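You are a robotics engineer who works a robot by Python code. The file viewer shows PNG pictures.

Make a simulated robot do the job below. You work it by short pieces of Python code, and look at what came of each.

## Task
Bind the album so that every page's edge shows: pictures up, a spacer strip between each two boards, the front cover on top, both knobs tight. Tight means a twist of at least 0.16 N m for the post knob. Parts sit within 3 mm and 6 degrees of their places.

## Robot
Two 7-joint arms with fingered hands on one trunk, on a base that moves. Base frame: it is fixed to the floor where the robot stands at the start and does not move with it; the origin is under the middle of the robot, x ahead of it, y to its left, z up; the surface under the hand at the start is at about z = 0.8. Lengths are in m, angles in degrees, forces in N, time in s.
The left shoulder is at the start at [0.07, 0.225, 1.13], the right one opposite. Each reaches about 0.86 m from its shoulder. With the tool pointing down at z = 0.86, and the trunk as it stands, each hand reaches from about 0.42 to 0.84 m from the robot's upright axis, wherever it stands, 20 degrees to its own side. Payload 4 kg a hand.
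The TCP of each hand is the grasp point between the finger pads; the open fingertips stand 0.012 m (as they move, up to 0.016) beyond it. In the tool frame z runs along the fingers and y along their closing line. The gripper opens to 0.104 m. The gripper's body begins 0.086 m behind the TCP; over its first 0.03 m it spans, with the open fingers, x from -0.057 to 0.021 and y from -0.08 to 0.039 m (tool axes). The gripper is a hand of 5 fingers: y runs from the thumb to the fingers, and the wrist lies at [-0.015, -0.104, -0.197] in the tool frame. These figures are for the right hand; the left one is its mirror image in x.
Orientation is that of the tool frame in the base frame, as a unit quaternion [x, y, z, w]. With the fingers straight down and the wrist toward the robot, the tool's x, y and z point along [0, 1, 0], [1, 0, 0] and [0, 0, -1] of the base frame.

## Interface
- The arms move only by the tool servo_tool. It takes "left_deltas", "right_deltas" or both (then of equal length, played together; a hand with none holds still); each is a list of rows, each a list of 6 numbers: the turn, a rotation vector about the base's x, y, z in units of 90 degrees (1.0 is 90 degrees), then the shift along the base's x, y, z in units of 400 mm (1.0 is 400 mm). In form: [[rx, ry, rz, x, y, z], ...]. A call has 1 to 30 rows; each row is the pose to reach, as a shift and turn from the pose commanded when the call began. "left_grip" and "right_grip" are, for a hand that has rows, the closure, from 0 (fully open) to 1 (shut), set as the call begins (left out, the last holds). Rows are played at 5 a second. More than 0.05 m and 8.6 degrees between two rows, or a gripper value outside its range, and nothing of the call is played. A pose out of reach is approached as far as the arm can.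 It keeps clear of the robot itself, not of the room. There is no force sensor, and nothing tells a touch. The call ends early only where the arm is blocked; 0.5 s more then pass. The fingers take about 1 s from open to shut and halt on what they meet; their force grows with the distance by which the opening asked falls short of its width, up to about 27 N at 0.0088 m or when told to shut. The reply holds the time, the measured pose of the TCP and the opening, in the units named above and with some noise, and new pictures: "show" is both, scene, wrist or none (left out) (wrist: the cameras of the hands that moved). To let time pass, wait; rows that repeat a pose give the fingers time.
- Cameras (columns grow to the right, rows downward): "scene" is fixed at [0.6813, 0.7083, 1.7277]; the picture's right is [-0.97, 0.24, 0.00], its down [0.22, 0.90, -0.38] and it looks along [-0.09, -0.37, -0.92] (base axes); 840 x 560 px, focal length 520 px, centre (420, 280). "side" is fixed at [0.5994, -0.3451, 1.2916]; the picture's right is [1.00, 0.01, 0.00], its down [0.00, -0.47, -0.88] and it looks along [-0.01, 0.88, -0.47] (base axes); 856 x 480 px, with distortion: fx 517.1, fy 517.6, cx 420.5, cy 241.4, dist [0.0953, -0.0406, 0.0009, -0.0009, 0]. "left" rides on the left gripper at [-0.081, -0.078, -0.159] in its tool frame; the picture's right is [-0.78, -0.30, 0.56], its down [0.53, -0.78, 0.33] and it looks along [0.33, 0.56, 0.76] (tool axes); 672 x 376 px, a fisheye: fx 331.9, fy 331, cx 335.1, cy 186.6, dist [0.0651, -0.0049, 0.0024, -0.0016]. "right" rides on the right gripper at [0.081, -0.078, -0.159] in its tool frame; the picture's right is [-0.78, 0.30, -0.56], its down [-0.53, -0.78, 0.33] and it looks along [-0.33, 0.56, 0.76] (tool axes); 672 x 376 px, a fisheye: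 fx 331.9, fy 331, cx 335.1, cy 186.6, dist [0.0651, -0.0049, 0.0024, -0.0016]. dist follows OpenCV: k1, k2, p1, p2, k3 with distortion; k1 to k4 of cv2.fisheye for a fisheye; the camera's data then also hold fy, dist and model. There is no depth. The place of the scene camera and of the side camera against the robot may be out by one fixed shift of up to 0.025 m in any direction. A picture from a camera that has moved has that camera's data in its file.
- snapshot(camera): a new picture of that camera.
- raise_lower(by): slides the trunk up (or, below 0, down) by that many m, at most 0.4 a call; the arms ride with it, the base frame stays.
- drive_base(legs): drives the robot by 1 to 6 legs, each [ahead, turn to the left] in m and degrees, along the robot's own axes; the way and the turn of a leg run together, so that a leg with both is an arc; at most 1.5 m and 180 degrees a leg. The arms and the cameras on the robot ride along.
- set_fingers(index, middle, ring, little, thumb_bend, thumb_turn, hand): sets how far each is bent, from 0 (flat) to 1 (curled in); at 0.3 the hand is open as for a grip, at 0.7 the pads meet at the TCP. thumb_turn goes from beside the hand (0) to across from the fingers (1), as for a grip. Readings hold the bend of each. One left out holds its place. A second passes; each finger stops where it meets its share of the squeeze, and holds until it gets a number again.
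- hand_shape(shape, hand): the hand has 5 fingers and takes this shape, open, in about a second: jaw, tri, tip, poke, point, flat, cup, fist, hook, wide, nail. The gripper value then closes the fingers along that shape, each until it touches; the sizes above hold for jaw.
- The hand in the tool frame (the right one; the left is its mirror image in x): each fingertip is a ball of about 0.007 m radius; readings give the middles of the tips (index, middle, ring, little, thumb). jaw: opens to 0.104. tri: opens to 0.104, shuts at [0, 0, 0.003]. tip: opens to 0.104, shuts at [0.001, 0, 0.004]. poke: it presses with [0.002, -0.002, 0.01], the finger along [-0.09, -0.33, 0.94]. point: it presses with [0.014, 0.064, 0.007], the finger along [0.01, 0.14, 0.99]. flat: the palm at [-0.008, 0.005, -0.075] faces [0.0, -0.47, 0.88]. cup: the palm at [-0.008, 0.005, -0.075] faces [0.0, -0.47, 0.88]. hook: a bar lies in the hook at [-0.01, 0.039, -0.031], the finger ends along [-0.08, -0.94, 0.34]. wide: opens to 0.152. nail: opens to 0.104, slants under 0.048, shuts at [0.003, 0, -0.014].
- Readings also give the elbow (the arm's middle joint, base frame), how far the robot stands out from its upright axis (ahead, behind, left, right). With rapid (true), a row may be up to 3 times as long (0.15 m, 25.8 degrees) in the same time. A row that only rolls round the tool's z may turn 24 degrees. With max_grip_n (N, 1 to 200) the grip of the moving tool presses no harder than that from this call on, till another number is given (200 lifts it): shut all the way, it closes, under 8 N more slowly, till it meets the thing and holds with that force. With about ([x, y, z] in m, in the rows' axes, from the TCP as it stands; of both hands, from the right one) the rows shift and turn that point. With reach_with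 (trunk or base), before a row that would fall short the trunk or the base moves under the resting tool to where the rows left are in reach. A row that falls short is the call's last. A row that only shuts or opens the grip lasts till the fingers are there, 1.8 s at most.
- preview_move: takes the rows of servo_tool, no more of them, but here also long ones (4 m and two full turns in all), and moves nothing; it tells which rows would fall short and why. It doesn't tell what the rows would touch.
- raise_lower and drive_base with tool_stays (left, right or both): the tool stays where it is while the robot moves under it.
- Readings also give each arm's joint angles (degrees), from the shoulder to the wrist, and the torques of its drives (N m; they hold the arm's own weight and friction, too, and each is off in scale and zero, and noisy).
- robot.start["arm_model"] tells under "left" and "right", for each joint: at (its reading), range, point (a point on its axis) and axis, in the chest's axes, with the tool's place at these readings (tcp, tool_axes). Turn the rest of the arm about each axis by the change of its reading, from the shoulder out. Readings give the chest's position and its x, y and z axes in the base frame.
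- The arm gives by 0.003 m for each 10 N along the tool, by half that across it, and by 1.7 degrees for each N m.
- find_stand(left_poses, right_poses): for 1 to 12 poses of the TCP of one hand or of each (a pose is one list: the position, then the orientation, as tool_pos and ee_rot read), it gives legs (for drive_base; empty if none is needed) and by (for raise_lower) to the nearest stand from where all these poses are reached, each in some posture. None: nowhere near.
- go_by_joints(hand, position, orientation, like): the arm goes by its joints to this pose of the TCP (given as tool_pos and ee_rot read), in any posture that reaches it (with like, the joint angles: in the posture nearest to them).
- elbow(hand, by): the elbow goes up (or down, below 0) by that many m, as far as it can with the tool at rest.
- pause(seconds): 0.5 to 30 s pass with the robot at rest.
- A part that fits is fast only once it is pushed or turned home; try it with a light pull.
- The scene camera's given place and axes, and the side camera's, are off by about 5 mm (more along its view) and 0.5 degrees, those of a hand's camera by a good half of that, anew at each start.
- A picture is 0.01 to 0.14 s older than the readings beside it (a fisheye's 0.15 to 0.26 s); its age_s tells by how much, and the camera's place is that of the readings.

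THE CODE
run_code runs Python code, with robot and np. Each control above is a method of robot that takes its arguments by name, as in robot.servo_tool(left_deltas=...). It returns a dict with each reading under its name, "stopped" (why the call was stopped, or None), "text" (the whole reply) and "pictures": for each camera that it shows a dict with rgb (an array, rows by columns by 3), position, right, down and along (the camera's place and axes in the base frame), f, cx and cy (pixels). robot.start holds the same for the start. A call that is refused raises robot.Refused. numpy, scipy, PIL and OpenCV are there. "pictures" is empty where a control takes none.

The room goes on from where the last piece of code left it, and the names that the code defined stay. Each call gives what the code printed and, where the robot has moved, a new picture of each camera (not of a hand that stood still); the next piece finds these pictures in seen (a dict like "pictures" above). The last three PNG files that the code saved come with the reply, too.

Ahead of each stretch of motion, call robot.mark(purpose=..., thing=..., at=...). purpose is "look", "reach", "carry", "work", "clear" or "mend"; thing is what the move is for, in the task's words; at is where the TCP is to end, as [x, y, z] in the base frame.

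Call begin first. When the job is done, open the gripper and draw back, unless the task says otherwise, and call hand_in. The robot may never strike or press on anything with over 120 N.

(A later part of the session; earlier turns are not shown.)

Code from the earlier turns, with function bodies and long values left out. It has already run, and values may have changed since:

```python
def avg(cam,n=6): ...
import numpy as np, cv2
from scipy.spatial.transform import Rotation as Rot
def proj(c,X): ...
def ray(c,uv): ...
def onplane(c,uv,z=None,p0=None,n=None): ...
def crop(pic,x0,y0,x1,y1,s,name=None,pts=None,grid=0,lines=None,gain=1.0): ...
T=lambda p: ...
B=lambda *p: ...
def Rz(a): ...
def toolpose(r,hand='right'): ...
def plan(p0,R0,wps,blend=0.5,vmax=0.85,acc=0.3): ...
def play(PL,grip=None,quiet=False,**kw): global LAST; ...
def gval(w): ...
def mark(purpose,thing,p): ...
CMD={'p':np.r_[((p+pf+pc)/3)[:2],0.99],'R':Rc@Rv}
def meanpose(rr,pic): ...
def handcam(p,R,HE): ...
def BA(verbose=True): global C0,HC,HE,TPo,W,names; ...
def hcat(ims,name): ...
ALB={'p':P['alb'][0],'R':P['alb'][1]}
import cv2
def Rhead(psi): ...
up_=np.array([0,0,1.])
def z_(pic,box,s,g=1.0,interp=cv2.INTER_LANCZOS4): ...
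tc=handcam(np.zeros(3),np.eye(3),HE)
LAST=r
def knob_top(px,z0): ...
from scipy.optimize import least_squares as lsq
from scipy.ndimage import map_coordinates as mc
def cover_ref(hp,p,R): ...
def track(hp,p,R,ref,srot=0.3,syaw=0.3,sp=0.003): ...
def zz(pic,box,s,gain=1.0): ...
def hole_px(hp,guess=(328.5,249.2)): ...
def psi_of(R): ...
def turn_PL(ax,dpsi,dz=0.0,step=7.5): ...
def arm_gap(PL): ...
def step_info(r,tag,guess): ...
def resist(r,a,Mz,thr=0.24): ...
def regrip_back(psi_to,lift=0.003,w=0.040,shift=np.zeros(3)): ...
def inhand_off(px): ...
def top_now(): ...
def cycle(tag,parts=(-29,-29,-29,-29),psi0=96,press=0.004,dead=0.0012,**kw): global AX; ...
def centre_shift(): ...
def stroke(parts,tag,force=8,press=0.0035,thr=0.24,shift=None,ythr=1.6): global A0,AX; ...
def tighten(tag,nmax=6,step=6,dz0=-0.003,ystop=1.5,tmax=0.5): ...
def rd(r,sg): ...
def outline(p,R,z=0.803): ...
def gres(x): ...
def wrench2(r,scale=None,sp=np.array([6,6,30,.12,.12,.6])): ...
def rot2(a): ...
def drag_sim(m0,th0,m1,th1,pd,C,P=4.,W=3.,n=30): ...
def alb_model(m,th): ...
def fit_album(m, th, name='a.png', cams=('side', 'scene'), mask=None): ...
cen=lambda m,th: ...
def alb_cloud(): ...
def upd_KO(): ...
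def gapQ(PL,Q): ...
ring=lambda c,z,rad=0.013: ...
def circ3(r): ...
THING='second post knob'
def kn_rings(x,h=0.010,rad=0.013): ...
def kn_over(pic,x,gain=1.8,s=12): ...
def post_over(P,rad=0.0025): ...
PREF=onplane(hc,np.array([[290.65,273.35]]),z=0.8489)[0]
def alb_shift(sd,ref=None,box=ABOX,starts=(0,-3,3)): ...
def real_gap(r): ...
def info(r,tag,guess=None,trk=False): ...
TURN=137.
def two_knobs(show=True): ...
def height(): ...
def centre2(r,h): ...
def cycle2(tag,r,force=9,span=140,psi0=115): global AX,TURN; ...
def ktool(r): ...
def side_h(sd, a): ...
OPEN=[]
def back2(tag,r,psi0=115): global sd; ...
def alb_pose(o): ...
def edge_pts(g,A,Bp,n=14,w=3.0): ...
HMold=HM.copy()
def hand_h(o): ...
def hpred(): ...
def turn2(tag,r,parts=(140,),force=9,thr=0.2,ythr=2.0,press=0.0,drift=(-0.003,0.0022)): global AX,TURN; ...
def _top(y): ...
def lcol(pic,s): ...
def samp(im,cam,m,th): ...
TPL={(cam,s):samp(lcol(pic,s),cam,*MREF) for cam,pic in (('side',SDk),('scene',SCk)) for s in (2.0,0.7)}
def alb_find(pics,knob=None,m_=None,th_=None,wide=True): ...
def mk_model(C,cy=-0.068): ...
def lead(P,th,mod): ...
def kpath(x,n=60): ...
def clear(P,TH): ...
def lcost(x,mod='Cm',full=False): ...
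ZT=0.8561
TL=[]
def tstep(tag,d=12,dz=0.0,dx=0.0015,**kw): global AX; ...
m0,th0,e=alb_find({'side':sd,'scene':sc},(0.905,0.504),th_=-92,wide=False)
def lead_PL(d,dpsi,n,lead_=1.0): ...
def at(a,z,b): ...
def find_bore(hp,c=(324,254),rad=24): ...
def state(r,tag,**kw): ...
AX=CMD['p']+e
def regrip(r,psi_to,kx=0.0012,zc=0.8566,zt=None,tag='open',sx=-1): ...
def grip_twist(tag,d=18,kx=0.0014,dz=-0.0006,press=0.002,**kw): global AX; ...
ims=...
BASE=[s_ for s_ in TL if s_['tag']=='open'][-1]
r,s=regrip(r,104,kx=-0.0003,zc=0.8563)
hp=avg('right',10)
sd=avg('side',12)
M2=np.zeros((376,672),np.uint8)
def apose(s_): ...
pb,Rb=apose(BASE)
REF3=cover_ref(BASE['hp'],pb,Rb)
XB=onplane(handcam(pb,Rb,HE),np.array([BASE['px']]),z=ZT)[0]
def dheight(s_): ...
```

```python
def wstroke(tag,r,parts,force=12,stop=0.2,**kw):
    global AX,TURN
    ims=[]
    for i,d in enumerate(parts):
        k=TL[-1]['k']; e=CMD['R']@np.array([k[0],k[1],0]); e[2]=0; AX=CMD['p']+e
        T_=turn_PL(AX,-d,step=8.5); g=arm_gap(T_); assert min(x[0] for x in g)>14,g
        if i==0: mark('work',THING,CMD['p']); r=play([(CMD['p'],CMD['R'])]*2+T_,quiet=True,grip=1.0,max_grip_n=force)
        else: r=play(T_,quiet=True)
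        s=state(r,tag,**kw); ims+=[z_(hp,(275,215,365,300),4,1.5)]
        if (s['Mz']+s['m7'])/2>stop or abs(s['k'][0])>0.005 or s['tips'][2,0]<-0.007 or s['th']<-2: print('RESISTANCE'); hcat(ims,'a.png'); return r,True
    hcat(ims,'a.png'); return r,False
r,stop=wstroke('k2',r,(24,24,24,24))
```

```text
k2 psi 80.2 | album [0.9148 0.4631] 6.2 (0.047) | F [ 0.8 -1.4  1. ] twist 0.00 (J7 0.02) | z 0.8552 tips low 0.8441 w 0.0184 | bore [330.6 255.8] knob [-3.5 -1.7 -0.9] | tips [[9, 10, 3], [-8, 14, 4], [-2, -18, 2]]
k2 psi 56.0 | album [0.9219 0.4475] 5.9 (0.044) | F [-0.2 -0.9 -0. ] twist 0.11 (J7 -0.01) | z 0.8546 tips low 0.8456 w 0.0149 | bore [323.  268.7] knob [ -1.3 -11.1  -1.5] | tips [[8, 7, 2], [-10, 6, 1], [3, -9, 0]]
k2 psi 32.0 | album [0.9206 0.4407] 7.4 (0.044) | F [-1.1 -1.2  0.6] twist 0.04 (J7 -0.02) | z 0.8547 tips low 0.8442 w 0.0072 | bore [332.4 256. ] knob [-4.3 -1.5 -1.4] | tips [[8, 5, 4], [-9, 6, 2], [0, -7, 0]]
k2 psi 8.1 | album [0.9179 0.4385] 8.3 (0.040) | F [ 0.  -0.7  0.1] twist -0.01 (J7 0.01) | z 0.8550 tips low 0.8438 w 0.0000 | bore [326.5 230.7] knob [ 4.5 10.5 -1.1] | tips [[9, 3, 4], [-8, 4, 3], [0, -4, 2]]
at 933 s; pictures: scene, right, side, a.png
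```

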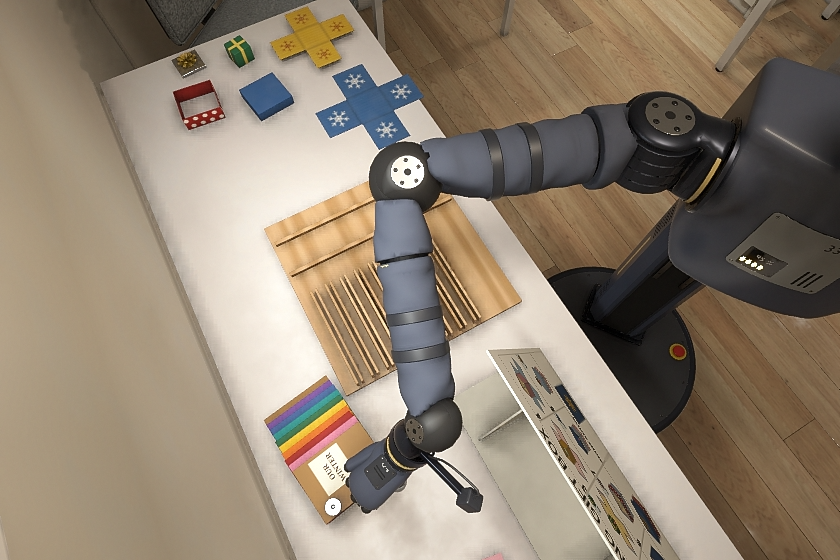

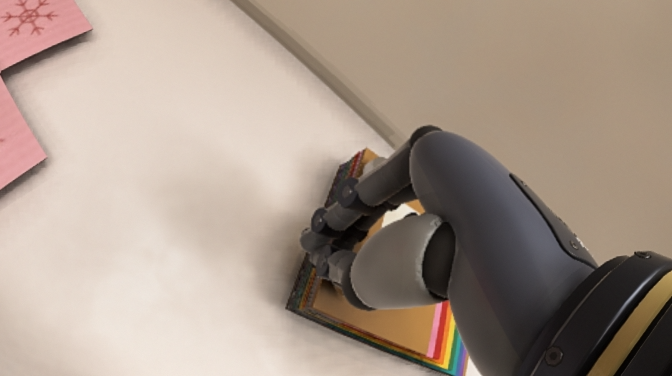

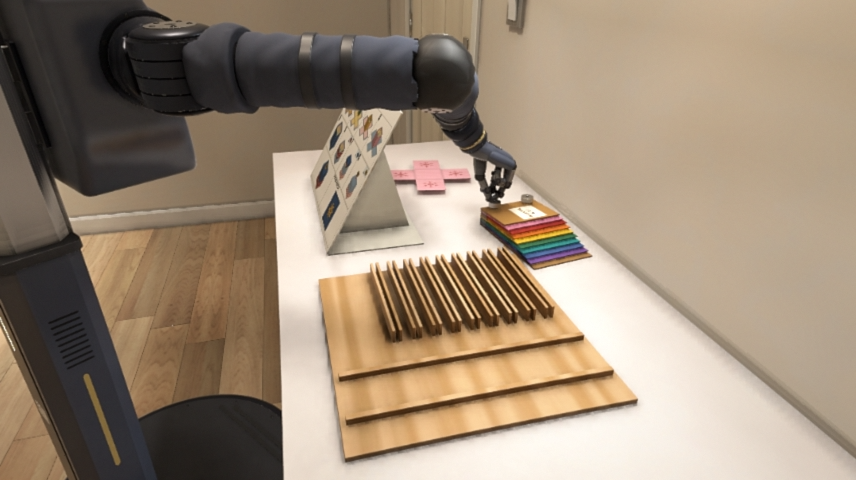

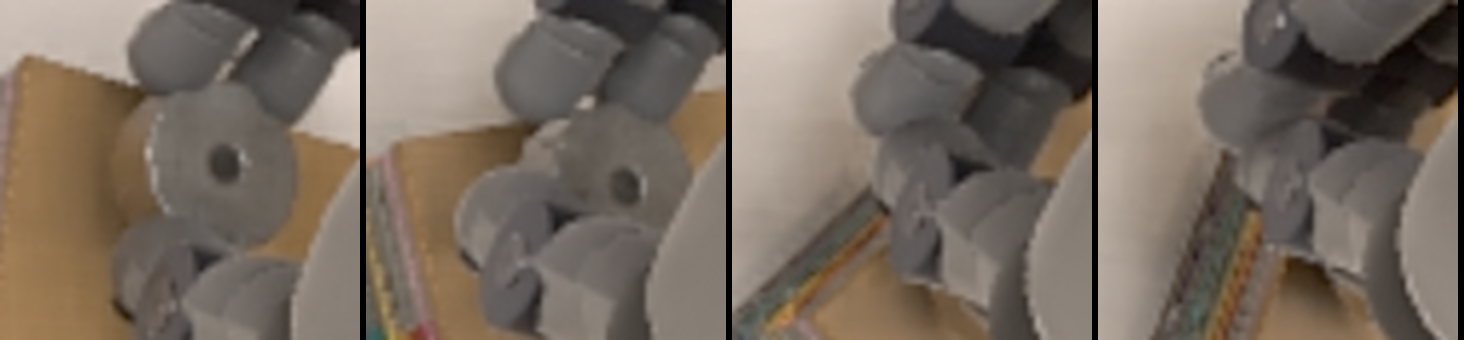

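```python
offs=[]
for s_ in TL:
    if 'open' in s_['tag'] and np.hypot(*s_['k'][:2])<0.004:
        p,R=meanpose(s_['r'],s_['hp']); offs.append(T(p+R@s_['k'])[:2]-(s_['m']-rot2(s_['th'])@[0.04,0])); print(round(s_['psi']),round(s_['th']),np.round(offs[-1]*1000,1))
OFF=np.mean(offs[-2:],0); kp=m0-rot2(th0)@[0.04,0]+OFF; print('knob',kp,'tcp',T(CMD['p']),'meas',T(toolpose(r)[0]))
p_,R_=CMD['p'].copy(),CMD['R']; Rn=Rhead(92); pH=B(kp[0]+0.0013,kp[1]-0.0018,0.8745)+Rn@np.array([0,0.0008,0])
away=p_-B(kp[0],kp[1],T(p_)[2]); away*=0.002/np.linalg.norm(away)
PL1=[(p_+away+0.008*up_,R_),(p_+away+0.019*up_,R_)]
PL2=plan(PL1[-1][0],R_,[(pH,Rn,0.95)],blend=0); PL=PL1+PL2+PL2[-1:]*2; print(len(PL),arm_gap(PL))
mark('mend','album',pH-0.018*up_); r=play(PL1,quiet=True); r=play(PL2+PL2[-1:]*2,grip=gval(0.042))
hp=avg('right',5); px,q_=find_bore(hp,c=(312,256),rad=18); p,R=meanpose(r,hp); k=knob_top(px+[0.45,0],p[2]-ZT); print(px,q_,k)
hcat([z_(hp,(275,215,365,300),8,1.5)],'a.png')
```

```text
108 -58 [ 1.7 -4.4]
0 -92 [ 2.  -6.3]
12 -69 [7.  2.4]
12 -70 [ 0.  -2.7]
104 9 [-1.9 -2. ]
104 7 [-1.2 -2.3]
knob [0.8767 0.4306] tcp [0.878  0.4551 0.8563] meas [0.8756 0.4583 0.8549]
18 [(31, 30, [85, 61, -100, 68, 128, -55, -65], np.float64(0.0)), (31, 30, [85, 61, -100, 68, 127, -55, -65], np.float64(0.0003))]
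t 937.2 stop None tcp [0.8764 0.4317 0.8729] err mm [-1.6  2.1 -1.6] deg [ 0.1 -0.1  0.3] w 0.0426 q [ 83.  61. -98.  68. 126. -56. -65.] elbow [0.659 0.139 1.145] chest z 1.1666
[310.9279 255.7392] 0.7577677965164185 [-0.0002 -0.      0.0171]
at 937 s; pictures: scene, right, side, a.png
```

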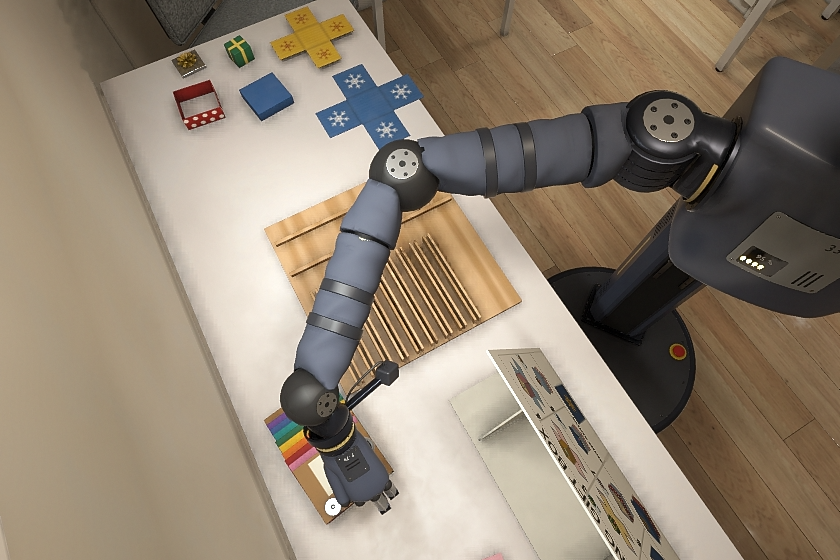

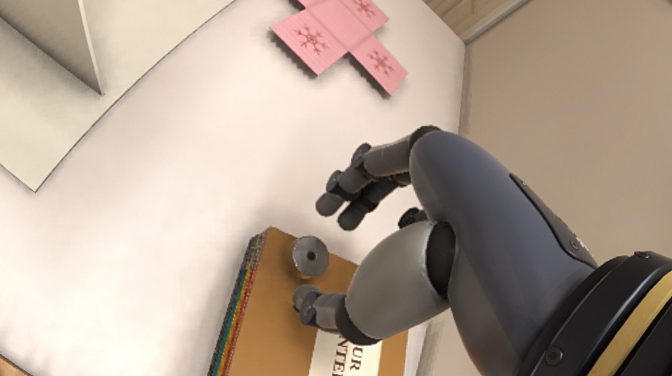

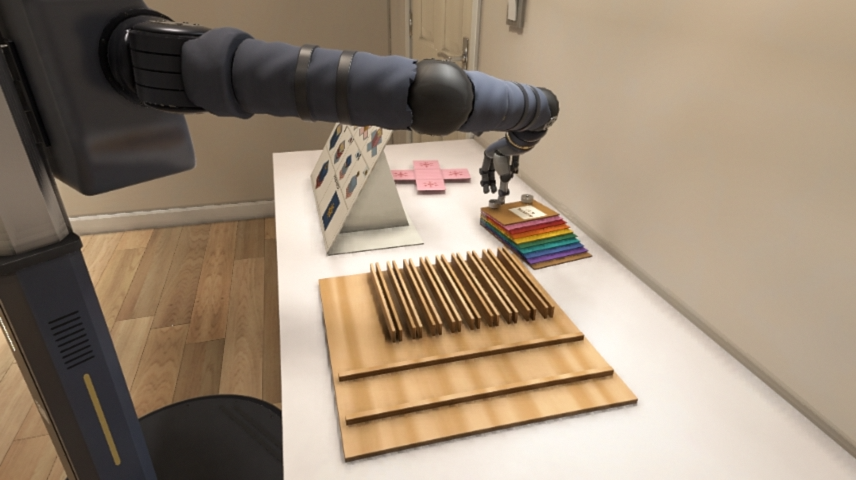

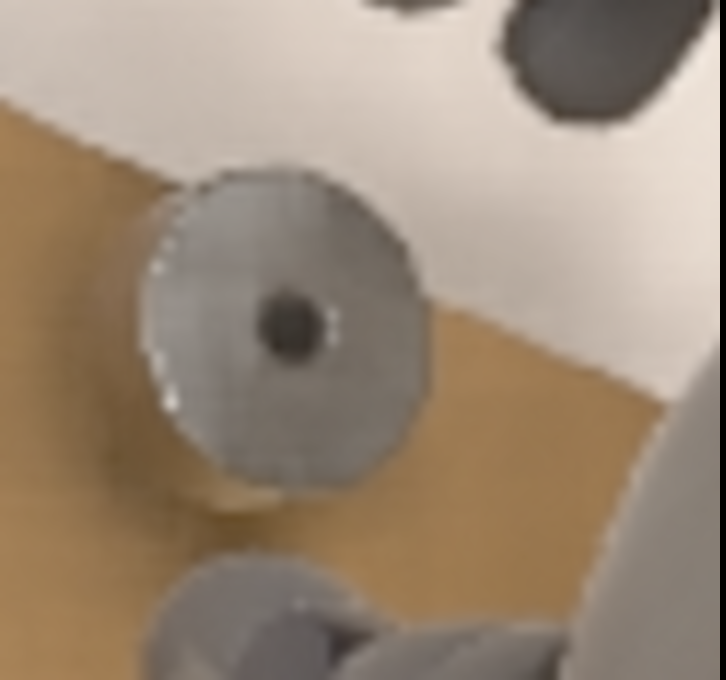

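```python
def top_state(r,tag,zt=None,sx=-1):
    global hp,sd,m0,th0
    zt=ZT if zt is None else zt
    hp=avg('right',4); sd=avg('side',5); p,R=meanpose(r,hp); kt=T(p)[:2]+[0,0.003]
    ims={s_:lcol(sd,s_) for s_ in (2.0,0.7)}
    def res_(x,s_):
        d=(samp(ims[s_],'side',x[:2]*1e-3,x[2])-TPL['side',s_]).ravel(); return np.sign(d)*0.12*np.sqrt(np.log1p((d/0.12)**2))
    c=[np.r_[(kt-sx*rot2(th)@[0.04,0])*1000+[du,dv],th] for th in np.arange(-60,45,4.) for du in (-6,0,6) for dv in (-6,0,6)]+[np.r_[m0*1000,th0]]; x=min(c,key=lambda x:(res_(x,2.0)**2).sum())
    for s_ in (2.0,0.7): sol=lsq(lambda x:res_(x,s_),x,jac=lambda x:np.array([(res_(x+0.1*e,s_)-res_(x-0.1*e,s_))/0.2 for e in np.eye(3)]).T,max_nfev=12); x=sol.x
    m0,th0,e=x[:2]*1e-3,x[2],np.sqrt(2*sol.cost/len(sol.fun)); F,Mz,chi,Mxy=wrench2(r); t=np.array(r['right_fingertips'])[[0,1,4]]
    kc=B(*(m0+sx*rot2(th0)@[0.04,0]+OFF),zt); rel=np.array([p+R@x-kc for x in t]); Ft=R.T@B(F); m7=(r['right_joint torques'][6]-Ft@[0.0375,0.0122,-0.0092])/0.8
    err=np.degrees(Rot.from_matrix(CMD['R'].T@R).as_rotvec())
    TL.append(dict(tag=tag,psi=psi_of(R),th=th0,m=m0,F=F,Mz=Mz,tips=t,r=r,hp=hp,sd=sd,m7=m7,rel=rel,k=R.T@(kc-p),px=None))
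    print('%s psi %.1f | album %s %.1f (%.3f) | F %s twist %.2f (J7 %.2f; raw %s) | z %.4f tilt %s w %.4f\n     knob in tool %s | tips %s | radius %s over top %s'%(tag,psi_of(R),np.round(m0,4),th0,e,np.round(F,1),Mz,m7,r['right_joint torques'][4:],p[2],np.round(err,1),r['right_grip_width'],np.round(TL[-1]['k']*1000,1),np.round(t*1000,1).tolist(),np.round(np.hypot(rel[:,0],rel[:,1])*1000,1),np.round(rel[:,2]*1000,1)))
    return TL[-1]
def pics(sb): return [z_(hp,(275,215,365,300),5,1.5),zz(sd,sb,14,1.3)]
SB2=(478,185,510,215)
Rk=CMD['R']; p_=CMD['p']+Rk@np.array([k[0],k[1]-0.0015,0]); 
def atz(z): q_=p_.copy(); q_[2]=z; return (q_,Rk)
PL=[atz(z) for z in (0.8745,0.874,0.872,0.869,0.8655,0.861,0.857,0.857,0.857)]
mark('work',THING,atz(0.864)[0]); r=play(PL,quiet=True,grip=gval(0.009),max_grip_n=200); s=top_state(r,'k2 top')
hcat(pics(SB2),'a.png')
```

```text
k2 top psi 92.0 | album [0.9176 0.4387] 8.6 (0.052) | F [  0.3   0.8 -16.5] twist 0.04 (J7 -0.02; raw [-0.63, -0.01, -0.17]) | z 0.8656 tilt [-0.6 -0.2  0. ] w 0.0081
     knob in tool [-0.4 -1.1  9.5] | tips [[8.0, 9.0, 3.5], [-8.9, 11.1, 4.4], [0.7, -11.0, 3.0]] | radius [13.1 14.8 10.1] over top [6.  5.2 6.3]
at 939 s; pictures: scene, right, side, a.png
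```

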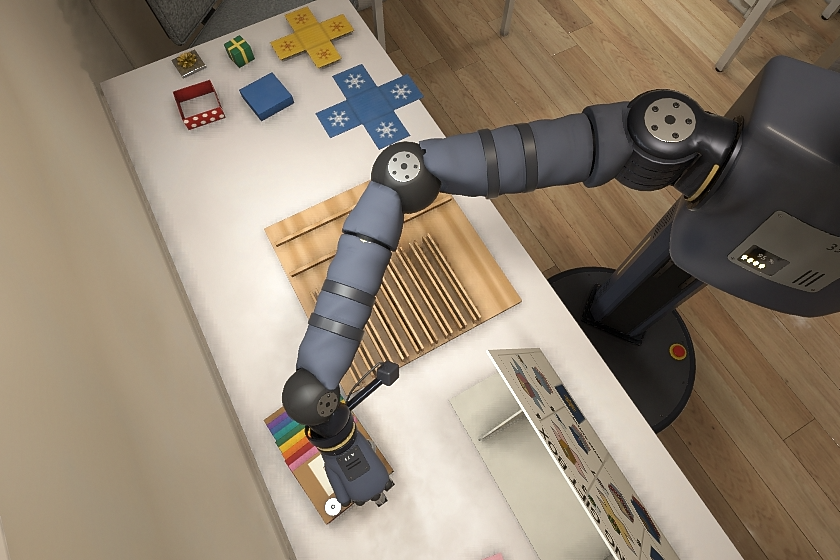

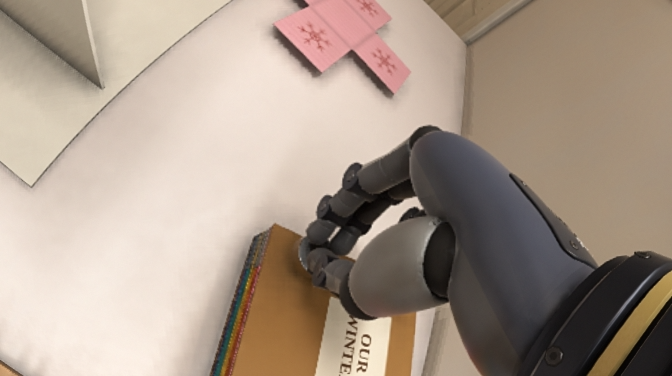

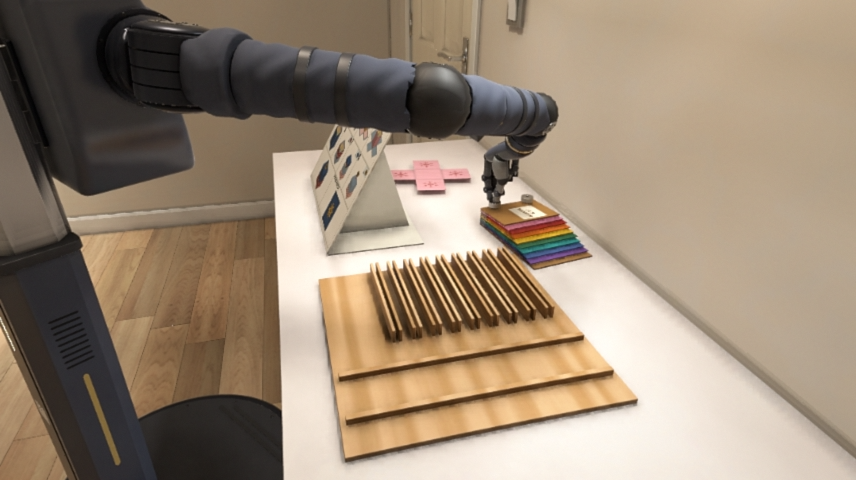

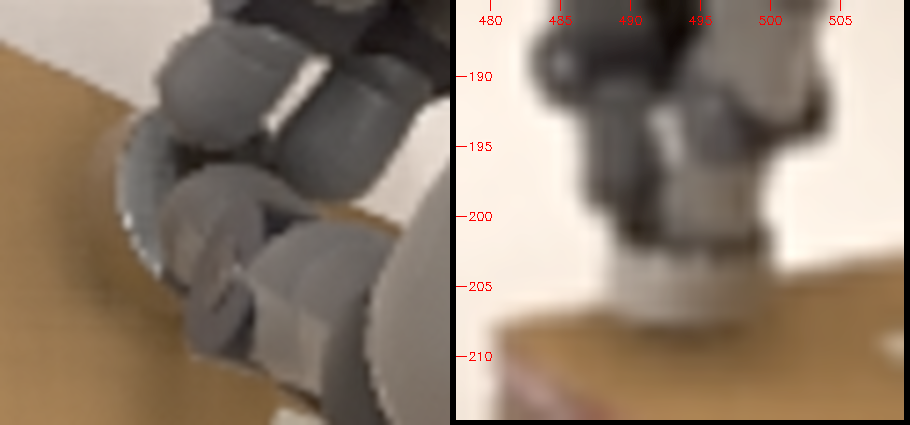

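```python
p,R=meanpose(r,hp); print('moved',T(p))
ov=[crop(hp,288,225,345,285,9,gain=1.5,lines=[proj(tc,kn_rings(np.r_[c_,9.5,0,0])[0])]) for c_ in ((-0.4,-1.1),(0,1.5))]; hcat(ov,'b.png')
AX=CMD['p']+CMD['R']@np.array([0,0.0005,0])
def top_turn(tag,d=20,dz=0.0,sb=None,**kw):
    PL=turn_PL(AX,-d,dz=0,step=7.0); n=len(PL); PL=[(a+dz*min(1,(i+1)/2)*up_,b) for i,(a,b) in enumerate(PL)]
    assert min(x[0] for x in arm_gap(PL))>14
    r=play(PL,quiet=True); return r,top_state(r,tag,**kw)
r,s=top_turn('k2 top',dz=-0.0055); ims=pics(SB2)
if s['th']>2 and min(s['rel'][:,2])>0.002 and abs(s['F'][2])<40:
    r,s=top_turn('k2 top',d=15); ims+=pics(SB2)
hcat(ims,'a.png')
```

```text
moved [0.876  0.4315 0.8656]
k2 top psi 72.1 | album [0.9177 0.4387] 8.4 (0.048) | F [  4.4  -0.8 -23.7] twist 0.17 (J7 0.14; raw [-1.22, -0.31, -0.26]) | z 0.8647 tilt [-1.  -0.4 -0.1] w 0.0090
     knob in tool [-2.  -3.2  8.6] | tips [[10.4, 22.2, 6.2], [-7.7, 10.3, 2.8], [-0.5, -14.0, 3.6]] | radius [28.2 14.5 11. ] over top [2.8 6.1 4.8]
k2 top psi 57.5 | album [0.9181 0.4387] 8.3 (0.047) | F [  4.4   1.5 -20.6] twist 0.15 (J7 0.09; raw [-0.56, -0.43, -0.18]) | z 0.8642 tilt [-0.8 -0.2 -0.5] w 0.0109
     knob in tool [-3.3 -1.1  8.1] | tips [[8.1, 9.6, 2.6], [-9.4, 7.8, 1.0], [-3.1, -10.4, 2.1]] | radius [15.6 10.7  9.4] over top [5.6 7.3 5.9]
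at 942 s; pictures: scene, right, side, b.png, a.png
```

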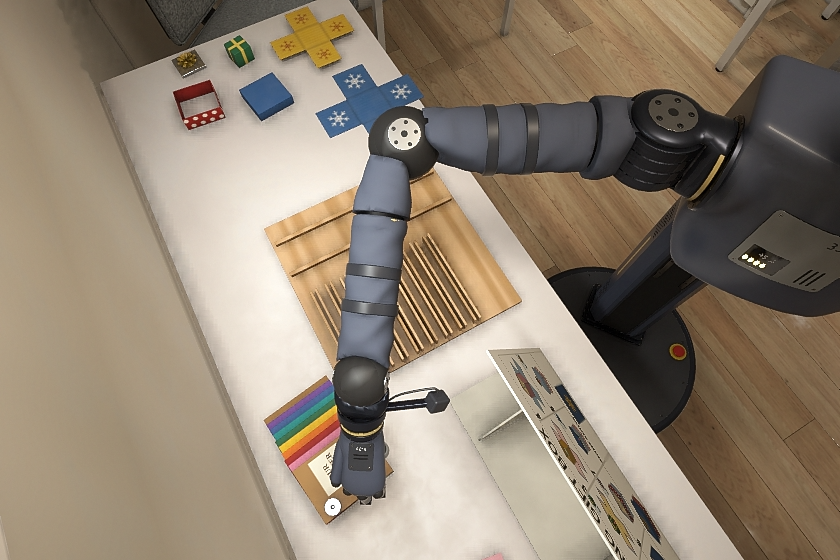

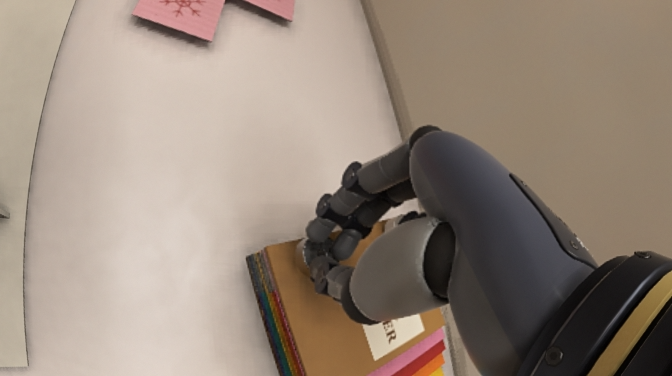

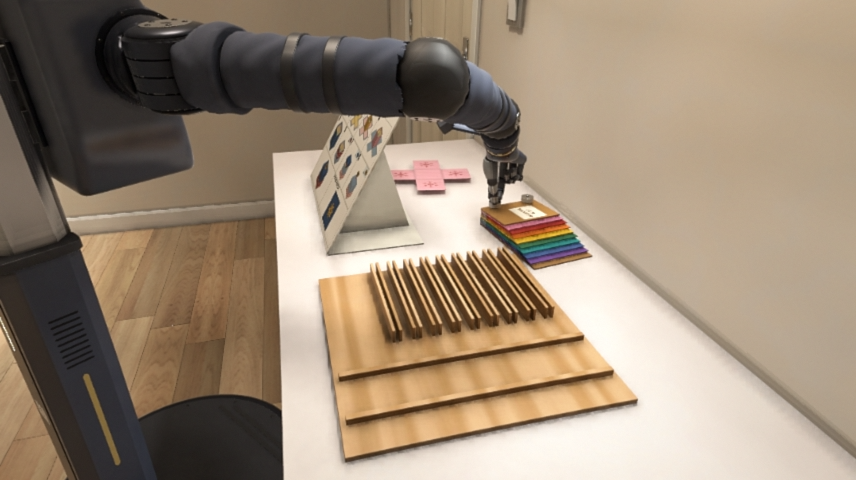

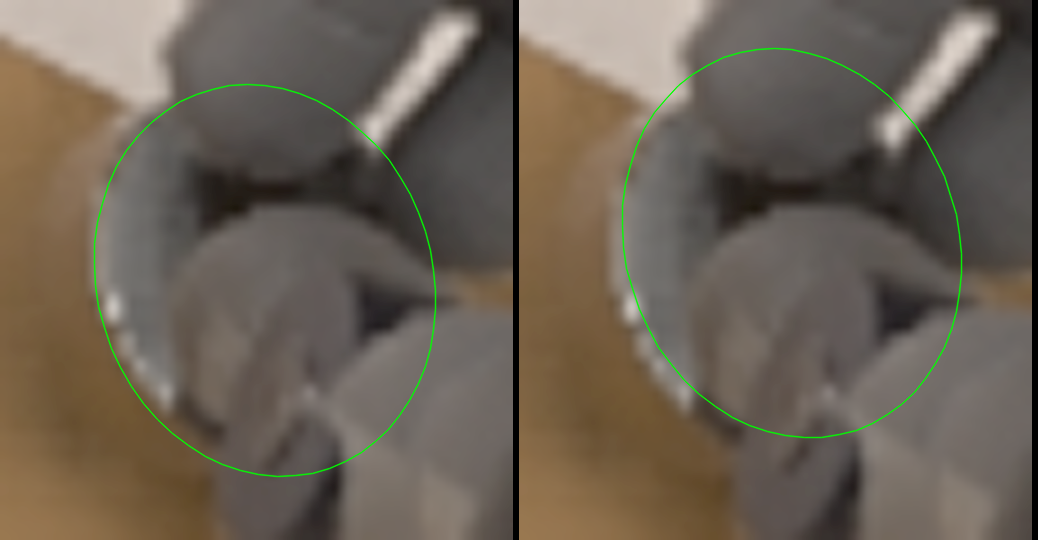

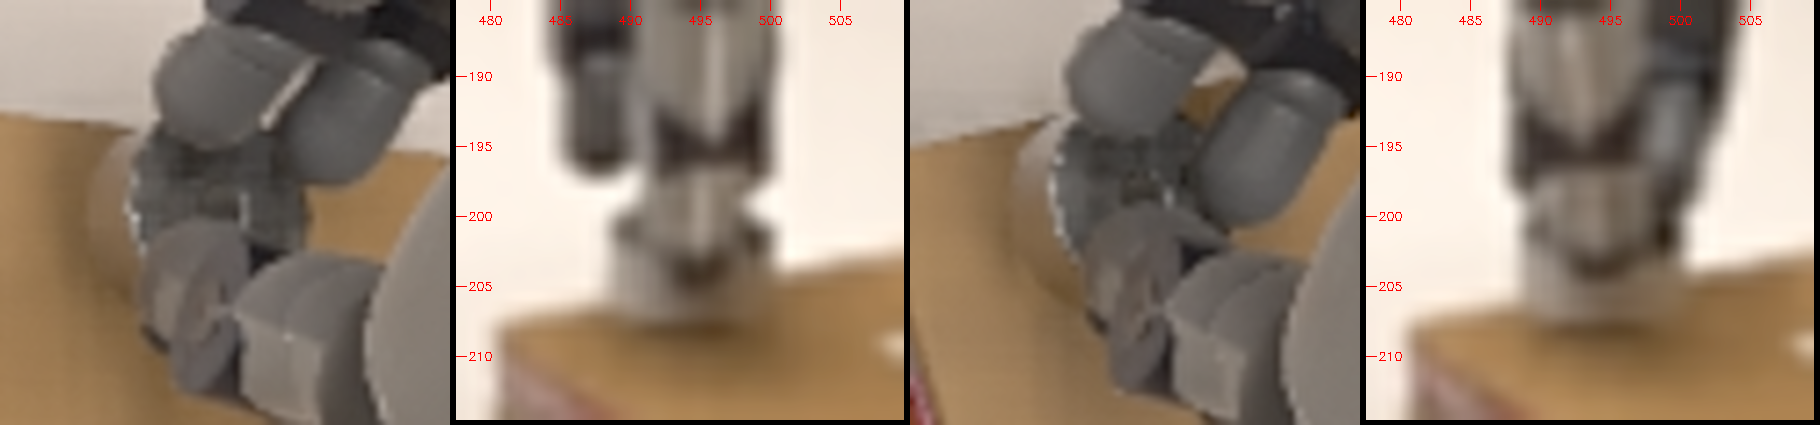

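```python
def outline(hp_,r_,px,zt):
    p,R=meanpose(r_,hp_); c=handcam(p,R,HE); X=onplane(c,np.array([px+[0.3,0]]),z=zt)[0]
    az=np.degrees(np.arctan2(*T(X-c['position'])[[1,0]])); g=hp_['rgbf'].mean(2); A=az+np.arange(-85,85.1,1.5); rs=np.arange(0.0108,0.0152,0.00005); out=[]
    for a in A:
        d=B(np.cos(np.radians(a)),np.sin(np.radians(a)),0); uv=proj(c,X+rs[:,None]*d); pr=mc(g,uv.T[::-1],order=3); lo,hi=pr[:12].mean(),pr[-12:].mean()
        out.append((rs[-1]-0.00005*((pr-lo)/(hi-lo)).sum(),hi-lo))
    out=np.array(out); return A,out[:,0]*1000,out[:,1]
def harm(A,rr,w,Ns):
    ok=(np.abs(w)>25)&(np.abs(rr-np.median(rr))<0.8); a=np.radians(A[ok]); y=rr[ok]; res=[]
    for N in Ns:
        D=np.c_[np.vander(a-a.mean(),4),np.cos(N*a),np.sin(N*a)]; c=np.linalg.lstsq(D,y,rcond=None)[0]; res.append((np.hypot(*c[-2:]),np.degrees(np.arctan2(c[-1],c[-2]))/N))
    return np.array(res),ok.sum()
Ns=np.arange(10,41); tot=0
for o in OPEN[:8]:
    px=find_bore(o[1])[0]; A,rr,w=outline(o[1],o[3],px,PREF[2]+(9.7-(o[0]-137)*0.8/360)*1e-3); h,n=harm(A,rr,w,Ns); tot=tot+h[:,0]**2; print(o[0],n,'best N',Ns[np.argsort(-h[:,0])[:3]],np.round(np.sort(h[:,0])[::-1][:3],3))
print(dict(zip(Ns.tolist(),np.round(np.sqrt(tot/8),3).tolist())))
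```

```text
417.0 101 best N [14 13 10] [0.173 0.16  0.126]
557.0 102 best N [14 15 13] [0.11  0.096 0.082]
697.0 101 best N [14 13 15] [0.149 0.123 0.104]
837.0 102 best N [14 15 13] [0.158 0.139 0.109]
977.0 103 best N [14 15 13] [0.147 0.117 0.108]
1117.0 102 best N [13 14 12] [0.14  0.133 0.117]
1257.0 100 best N [14 13 10] [0.133 0.11  0.081]
1397.0 99 best N [14 15 13] [0.192 0.146 0.137]
{10: 0.071, 11: 0.069, 12: 0.071, 13: 0.123, 14: 0.151, 15: 0.113, 16: 0.058, 17: 0.059, 18: 0.051, 19: 0.039, 20: 0.043, 21: 0.038, 22: 0.041, 23: 0.042, 24: 0.037, 25: 0.034, 26: 0.038, 27: 0.048, 28: 0.05, 29: 0.037, 30: 0.039, 31: 0.049, 32: 0.045, 33: 0.04, 34: 0.035, 35: 0.032, 36: 0.03, 37: 0.025, 38: 0.03, 39: 0.029, 40: 0.024}
at 942 s; pictures: none, as the robot has not moved
```

```python
def phase(hp_,r_,zt,c=(324,254)):
    px=find_bore(hp_,c=c)[0]; A,rr,w=outline(hp_,r_,px,zt); h,n=harm(A,rr,w,[14]); return h[0,1],h[0,0],n
per=360/14; wrap=lambda a:(a+per/2)%per-per/2; last=None
yaws={1537.:-47.8}
for o in OPEN[:9]:
    ph,amp,n=phase(o[1],o[3],PREF[2]+(9.7-(o[0]-137)*0.8/360)*1e-3); yaw=yaws.get(o[0],o[4][0]-2.5); rel=wrap(ph-yaw)
    print(o[0],'phase %.1f amp %.2f n %d yaw %.1f rel %.1f'%(ph,amp,n,yaw,rel),'' if last is None else 'step %.1f (a full stroke would be %.1f)'%(wrap(rel-last[0]),wrap(-140-(yaw-last[1])))); last=(rel,yaw)
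for i,s_ in enumerate(TL):
    if 'open' in s_['tag']:
        ph,amp,n=phase(s_['hp'],s_['r'],ZT); rel=wrap(ph-s_['th']); print(i,s_['tag'],'psi %.0f phase %.1f amp %.2f n %d yaw %.1f rel %.1f step %.1f'%(s_['psi'],ph,amp,n,s_['th'],rel,wrap(rel-last[0]))); last=(rel,s_['th'])
print([(i,s_['tag']) for i,s_ in enumerate(TL)])
```

```text
417.0 phase 7.8 amp 0.17 n 101 yaw -4.2 rel 12.0 
557.0 phase -0.7 amp 0.11 n 102 yaw -5.0 rel 4.2 step -7.7 (a full stroke would be -10.6)
697.0 phase -6.8 amp 0.15 n 101 yaw -6.0 rel -0.8 step -5.1 (a full stroke would be -10.4)
837.0 phase 6.6 amp 0.16 n 102 yaw -7.4 rel -11.6 step -10.8 (a full stroke would be -10.0)
977.0 phase -1.5 amp 0.15 n 103 yaw -7.9 rel 6.4 step -7.7 (a full stroke would be -10.9)
1117.0 phase -4.3 amp 0.13 n 102 yaw -7.8 rel 3.5 step -2.9 (a full stroke would be -11.5)
1257.0 phase 11.7 amp 0.13 n 100 yaw -7.8 rel -6.1 step -9.6 (a full stroke would be -11.4)
1397.0 phase 7.2 amp 0.19 n 99 yaw -7.4 rel -11.1 step -5.0 (a full stroke would be -11.8)
1537.0 phase -10.0 amp 0.16 n 111 yaw -47.8 rel 12.1 step -2.6 (a full stroke would be 3.2)
0 k2 open psi 108 phase 4.8 amp 0.15 n 110 yaw -57.5 rel 10.9 step -1.2
5 k2 open psi 20 phase 12.1 amp 0.14 n 92 yaw -92.0 rel 1.3 step -9.6
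6 k2 open psi -0 phase 10.9 amp 0.11 n 73 yaw -91.9 rel -0.1 step -1.3
8 k2 open psi 12 phase 12.0 amp 0.09 n 68 yaw -69.5 rel 4.3 step 4.4
9 k2 open psi 12 phase 9.4 amp 0.10 n 61 yaw -69.5 rel 1.8 step -2.6
14 open psi 104 phase 10.1 amp 0.19 n 79 yaw 8.5 rel 1.6 step -0.1
18 open psi 104 phase 9.9 amp 0.26 n 76 yaw 7.2 rel 2.7 step 1.1
[(0, 'k2 open'), (1, 'k2 press'), (2, 'k2 tight'), (3, 'k2 tight'), (4, 'k2 tight'), (5, 'k2 open'), (6, 'k2 open'), (7, 'lead'), (8, 'k2 open'), (9, 'k2 open'), (10, 'lead'), (11, 'lead'), (12, 'wedge'), (13, 'k2 wedge'), (14, 'open'), (15, 'k2 twist'), (16, 'k2 twist'), (17, 'k2 twist'), (18, 'open'), (19, 'k2'), (20, 'k2'), (21, 'k2'), (22, 'k2'), (23, 'k2 top'), (24, 'k2 top'), (25, 'k2 top')]
at 942 s; pictures: none, as the robot has not moved
```

```python
kc=B(*(m0-rot2(th0)@[0.04,0]+OFF),0.0); Rn=Rhead(100); p_,R_=CMD['p'].copy(),CMD['R']
tgt=kc+B(0.0014,-0.0018,0.8566)-Rn@np.array([-0.0045,-0.0008,0])
def atz(q_,z): q_=q_.copy(); q_[2]=z; return q_
mark('work',THING,tgt)
r=play([(atz(p_,z),R_) for z in (0.858,0.866,0.873)],quiet=True)
dps=100-psi_of(R_); PL=[(atz(p_+(tgt-p_)*min(1,(i+1)/3),z),Rz(dps*min(1,(i+1)/6))@R_) for i,z in enumerate((0.874,0.874,0.873,0.870,0.865,0.860,0.8566,0.8566,0.8566))]
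print(arm_gap(PL)); r=play(PL,quiet=True,grip=gval(0.042)); s=state(r,'k2 open')
def rel_phase(r,zt=None,n=10):
    h=avg('right',n); ph,amp,cnt=phase(h,r,ZT if zt is None else zt,c=(328,254)); print('   facet phase against the album %.1f (amp %.2f, n %d)'%(wrap(ph-th0),amp,cnt)); return wrap(ph-th0)
rel_phase(r); print(r['right_bend'],r['right_joint torques'])
hcat([z_(hp,(275,215,365,300),8,1.5),zz(sd,(470,180,535,222),16,1.2)],'a.png')
```

```text
[(118, 32, [82, 58, -100, 63, 131, -60, -76], np.float64(0.0)), (118, 32, [82, 58, -99, 63, 131, -60, -76], np.float64(0.0002))]
k2 open psi 99.8 | album [0.92   0.4368] 8.2 (0.054) | F [ 0.  -0.2 -0.3] twist 0.09 (J7 -0.01) | z 0.8561 tips low 0.8446 w 0.0428 | bore [332.7 258.7] knob [-5.8 -2.2  0. ] | tips [[9, 28, 5], [-8, 28, 4], [0, -29, 3]]
   facet phase against the album 3.7 (amp 0.17, n 69)
[0.54, 0.54, 0.95, 0.96, 0.53, 1.0] [12.11, 1.87, 7.64, -0.42, 0.59, 0.24, -0.01]
at 945 s; pictures: scene, right, side, a.png
```

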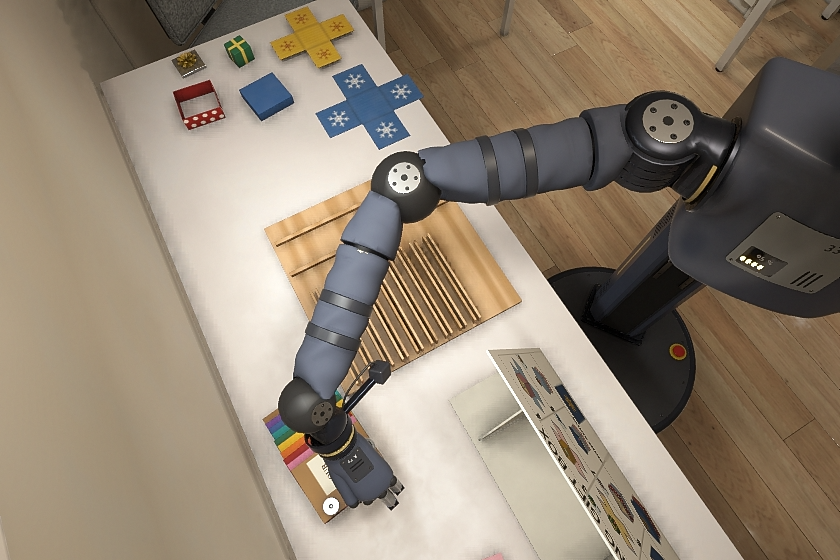

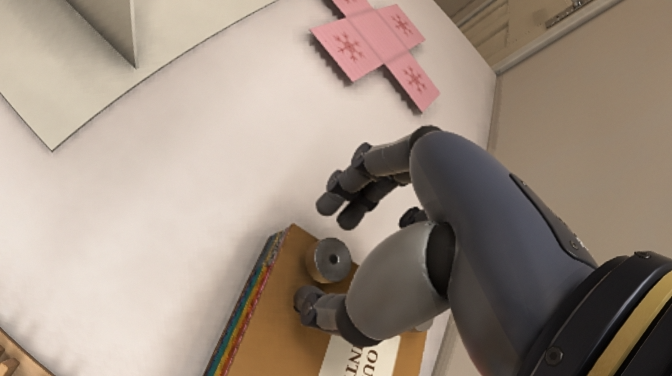

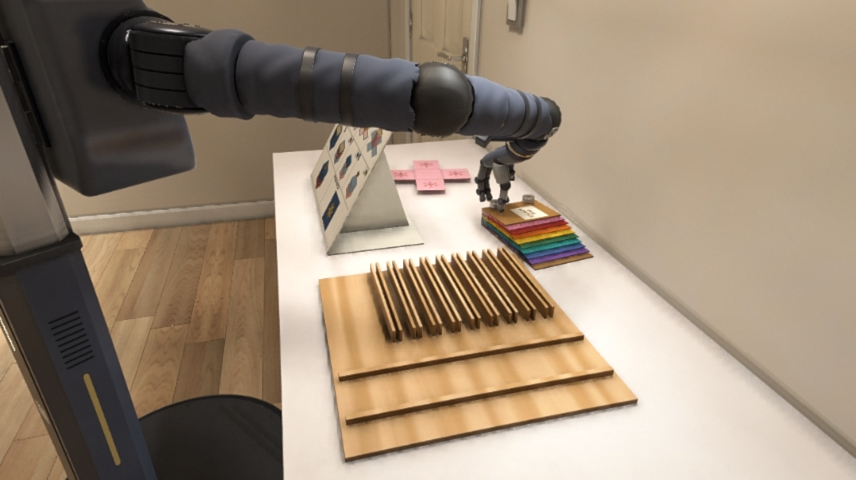

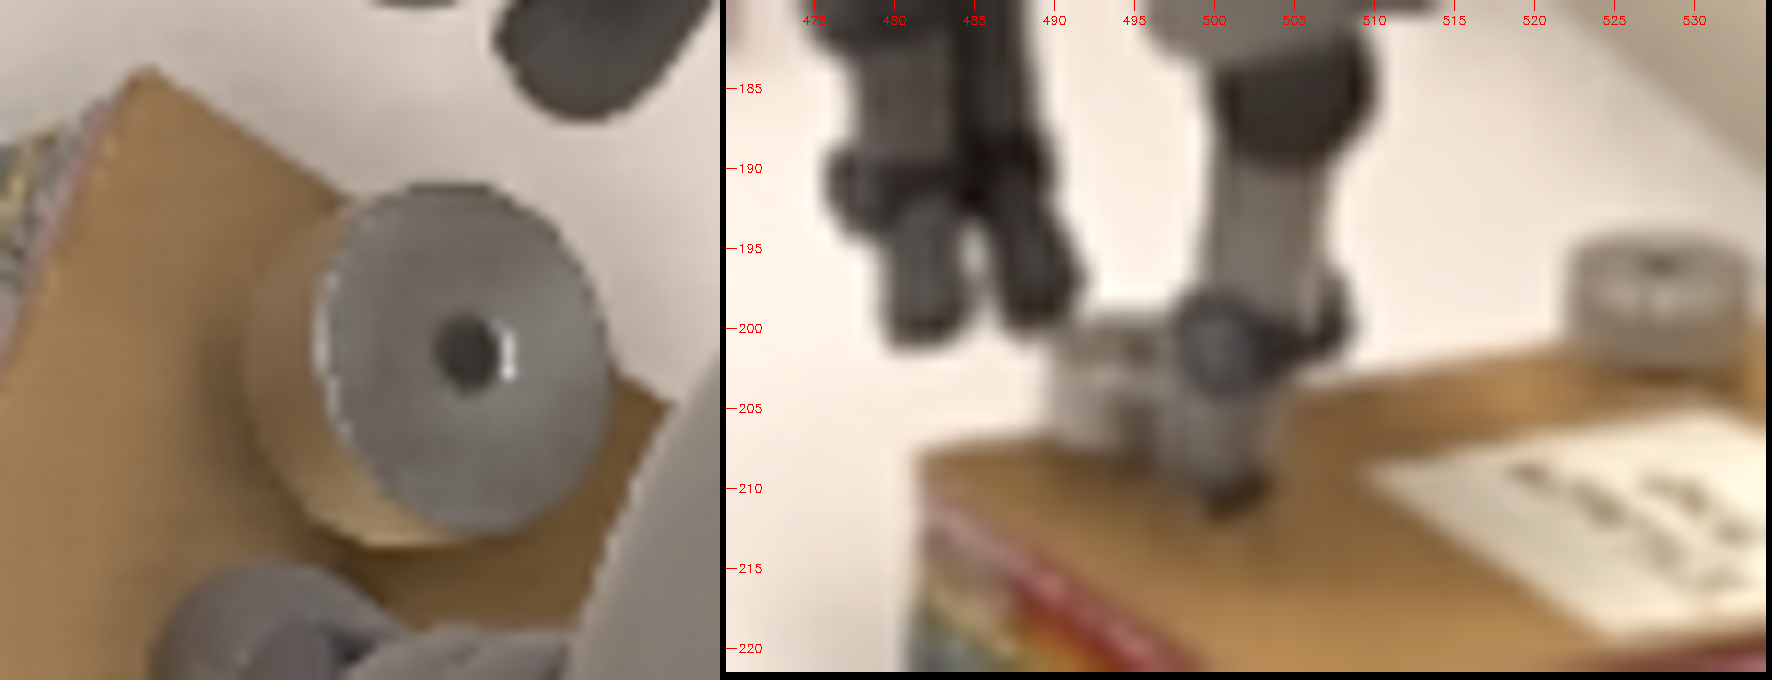

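```python
k=TL[-1]['k']; e=CMD['R']@(np.array([k[0],k[1],0])-[-0.004,-0.0008,0]); e[2]=-0.0006; p_=CMD['p']+e
mark('work',THING,p_); r=play([(p_,CMD['R'])]*2,quiet=True)
def fing(tag,zt=None,sx=-1,**kw):
    global LAST
    r=robot.set_fingers(hand='right',**kw); LAST=r; s=state(r,tag,zt=zt,sx=sx); print('     bend',r['right_bend'],'raw',r['right_joint torques'][4:],'stopped',r['stopped']); return r,s
r,s=fing('k2 pinch',middle=0.74,thumb_bend=0.70)
hcat([z_(hp,(275,215,365,300),8,1.5),zz(sd,(470,180,535,222),16,1.2)],'a.png')
```

```text
k2 pinch psi 99.9 | album [0.9186 0.4412] 5.0 (0.054) | F [ 0.3  1.4 -0.4] twist 0.09 (J7 0.01) | z 0.8553 tips low 0.8437 w 0.0226 | bore [334.9 245.1] knob [-3.9  5.6 -0.8] | tips [[9, 28, 5], [-12, 21, 4], [1, -9, 3]]
     bend [0.54, 0.59, 0.95, 0.96, 0.72, 1.0] raw [0.87, 0.38, 0.0] stopped None
at 946 s; pictures: scene, right, side, a.png
```

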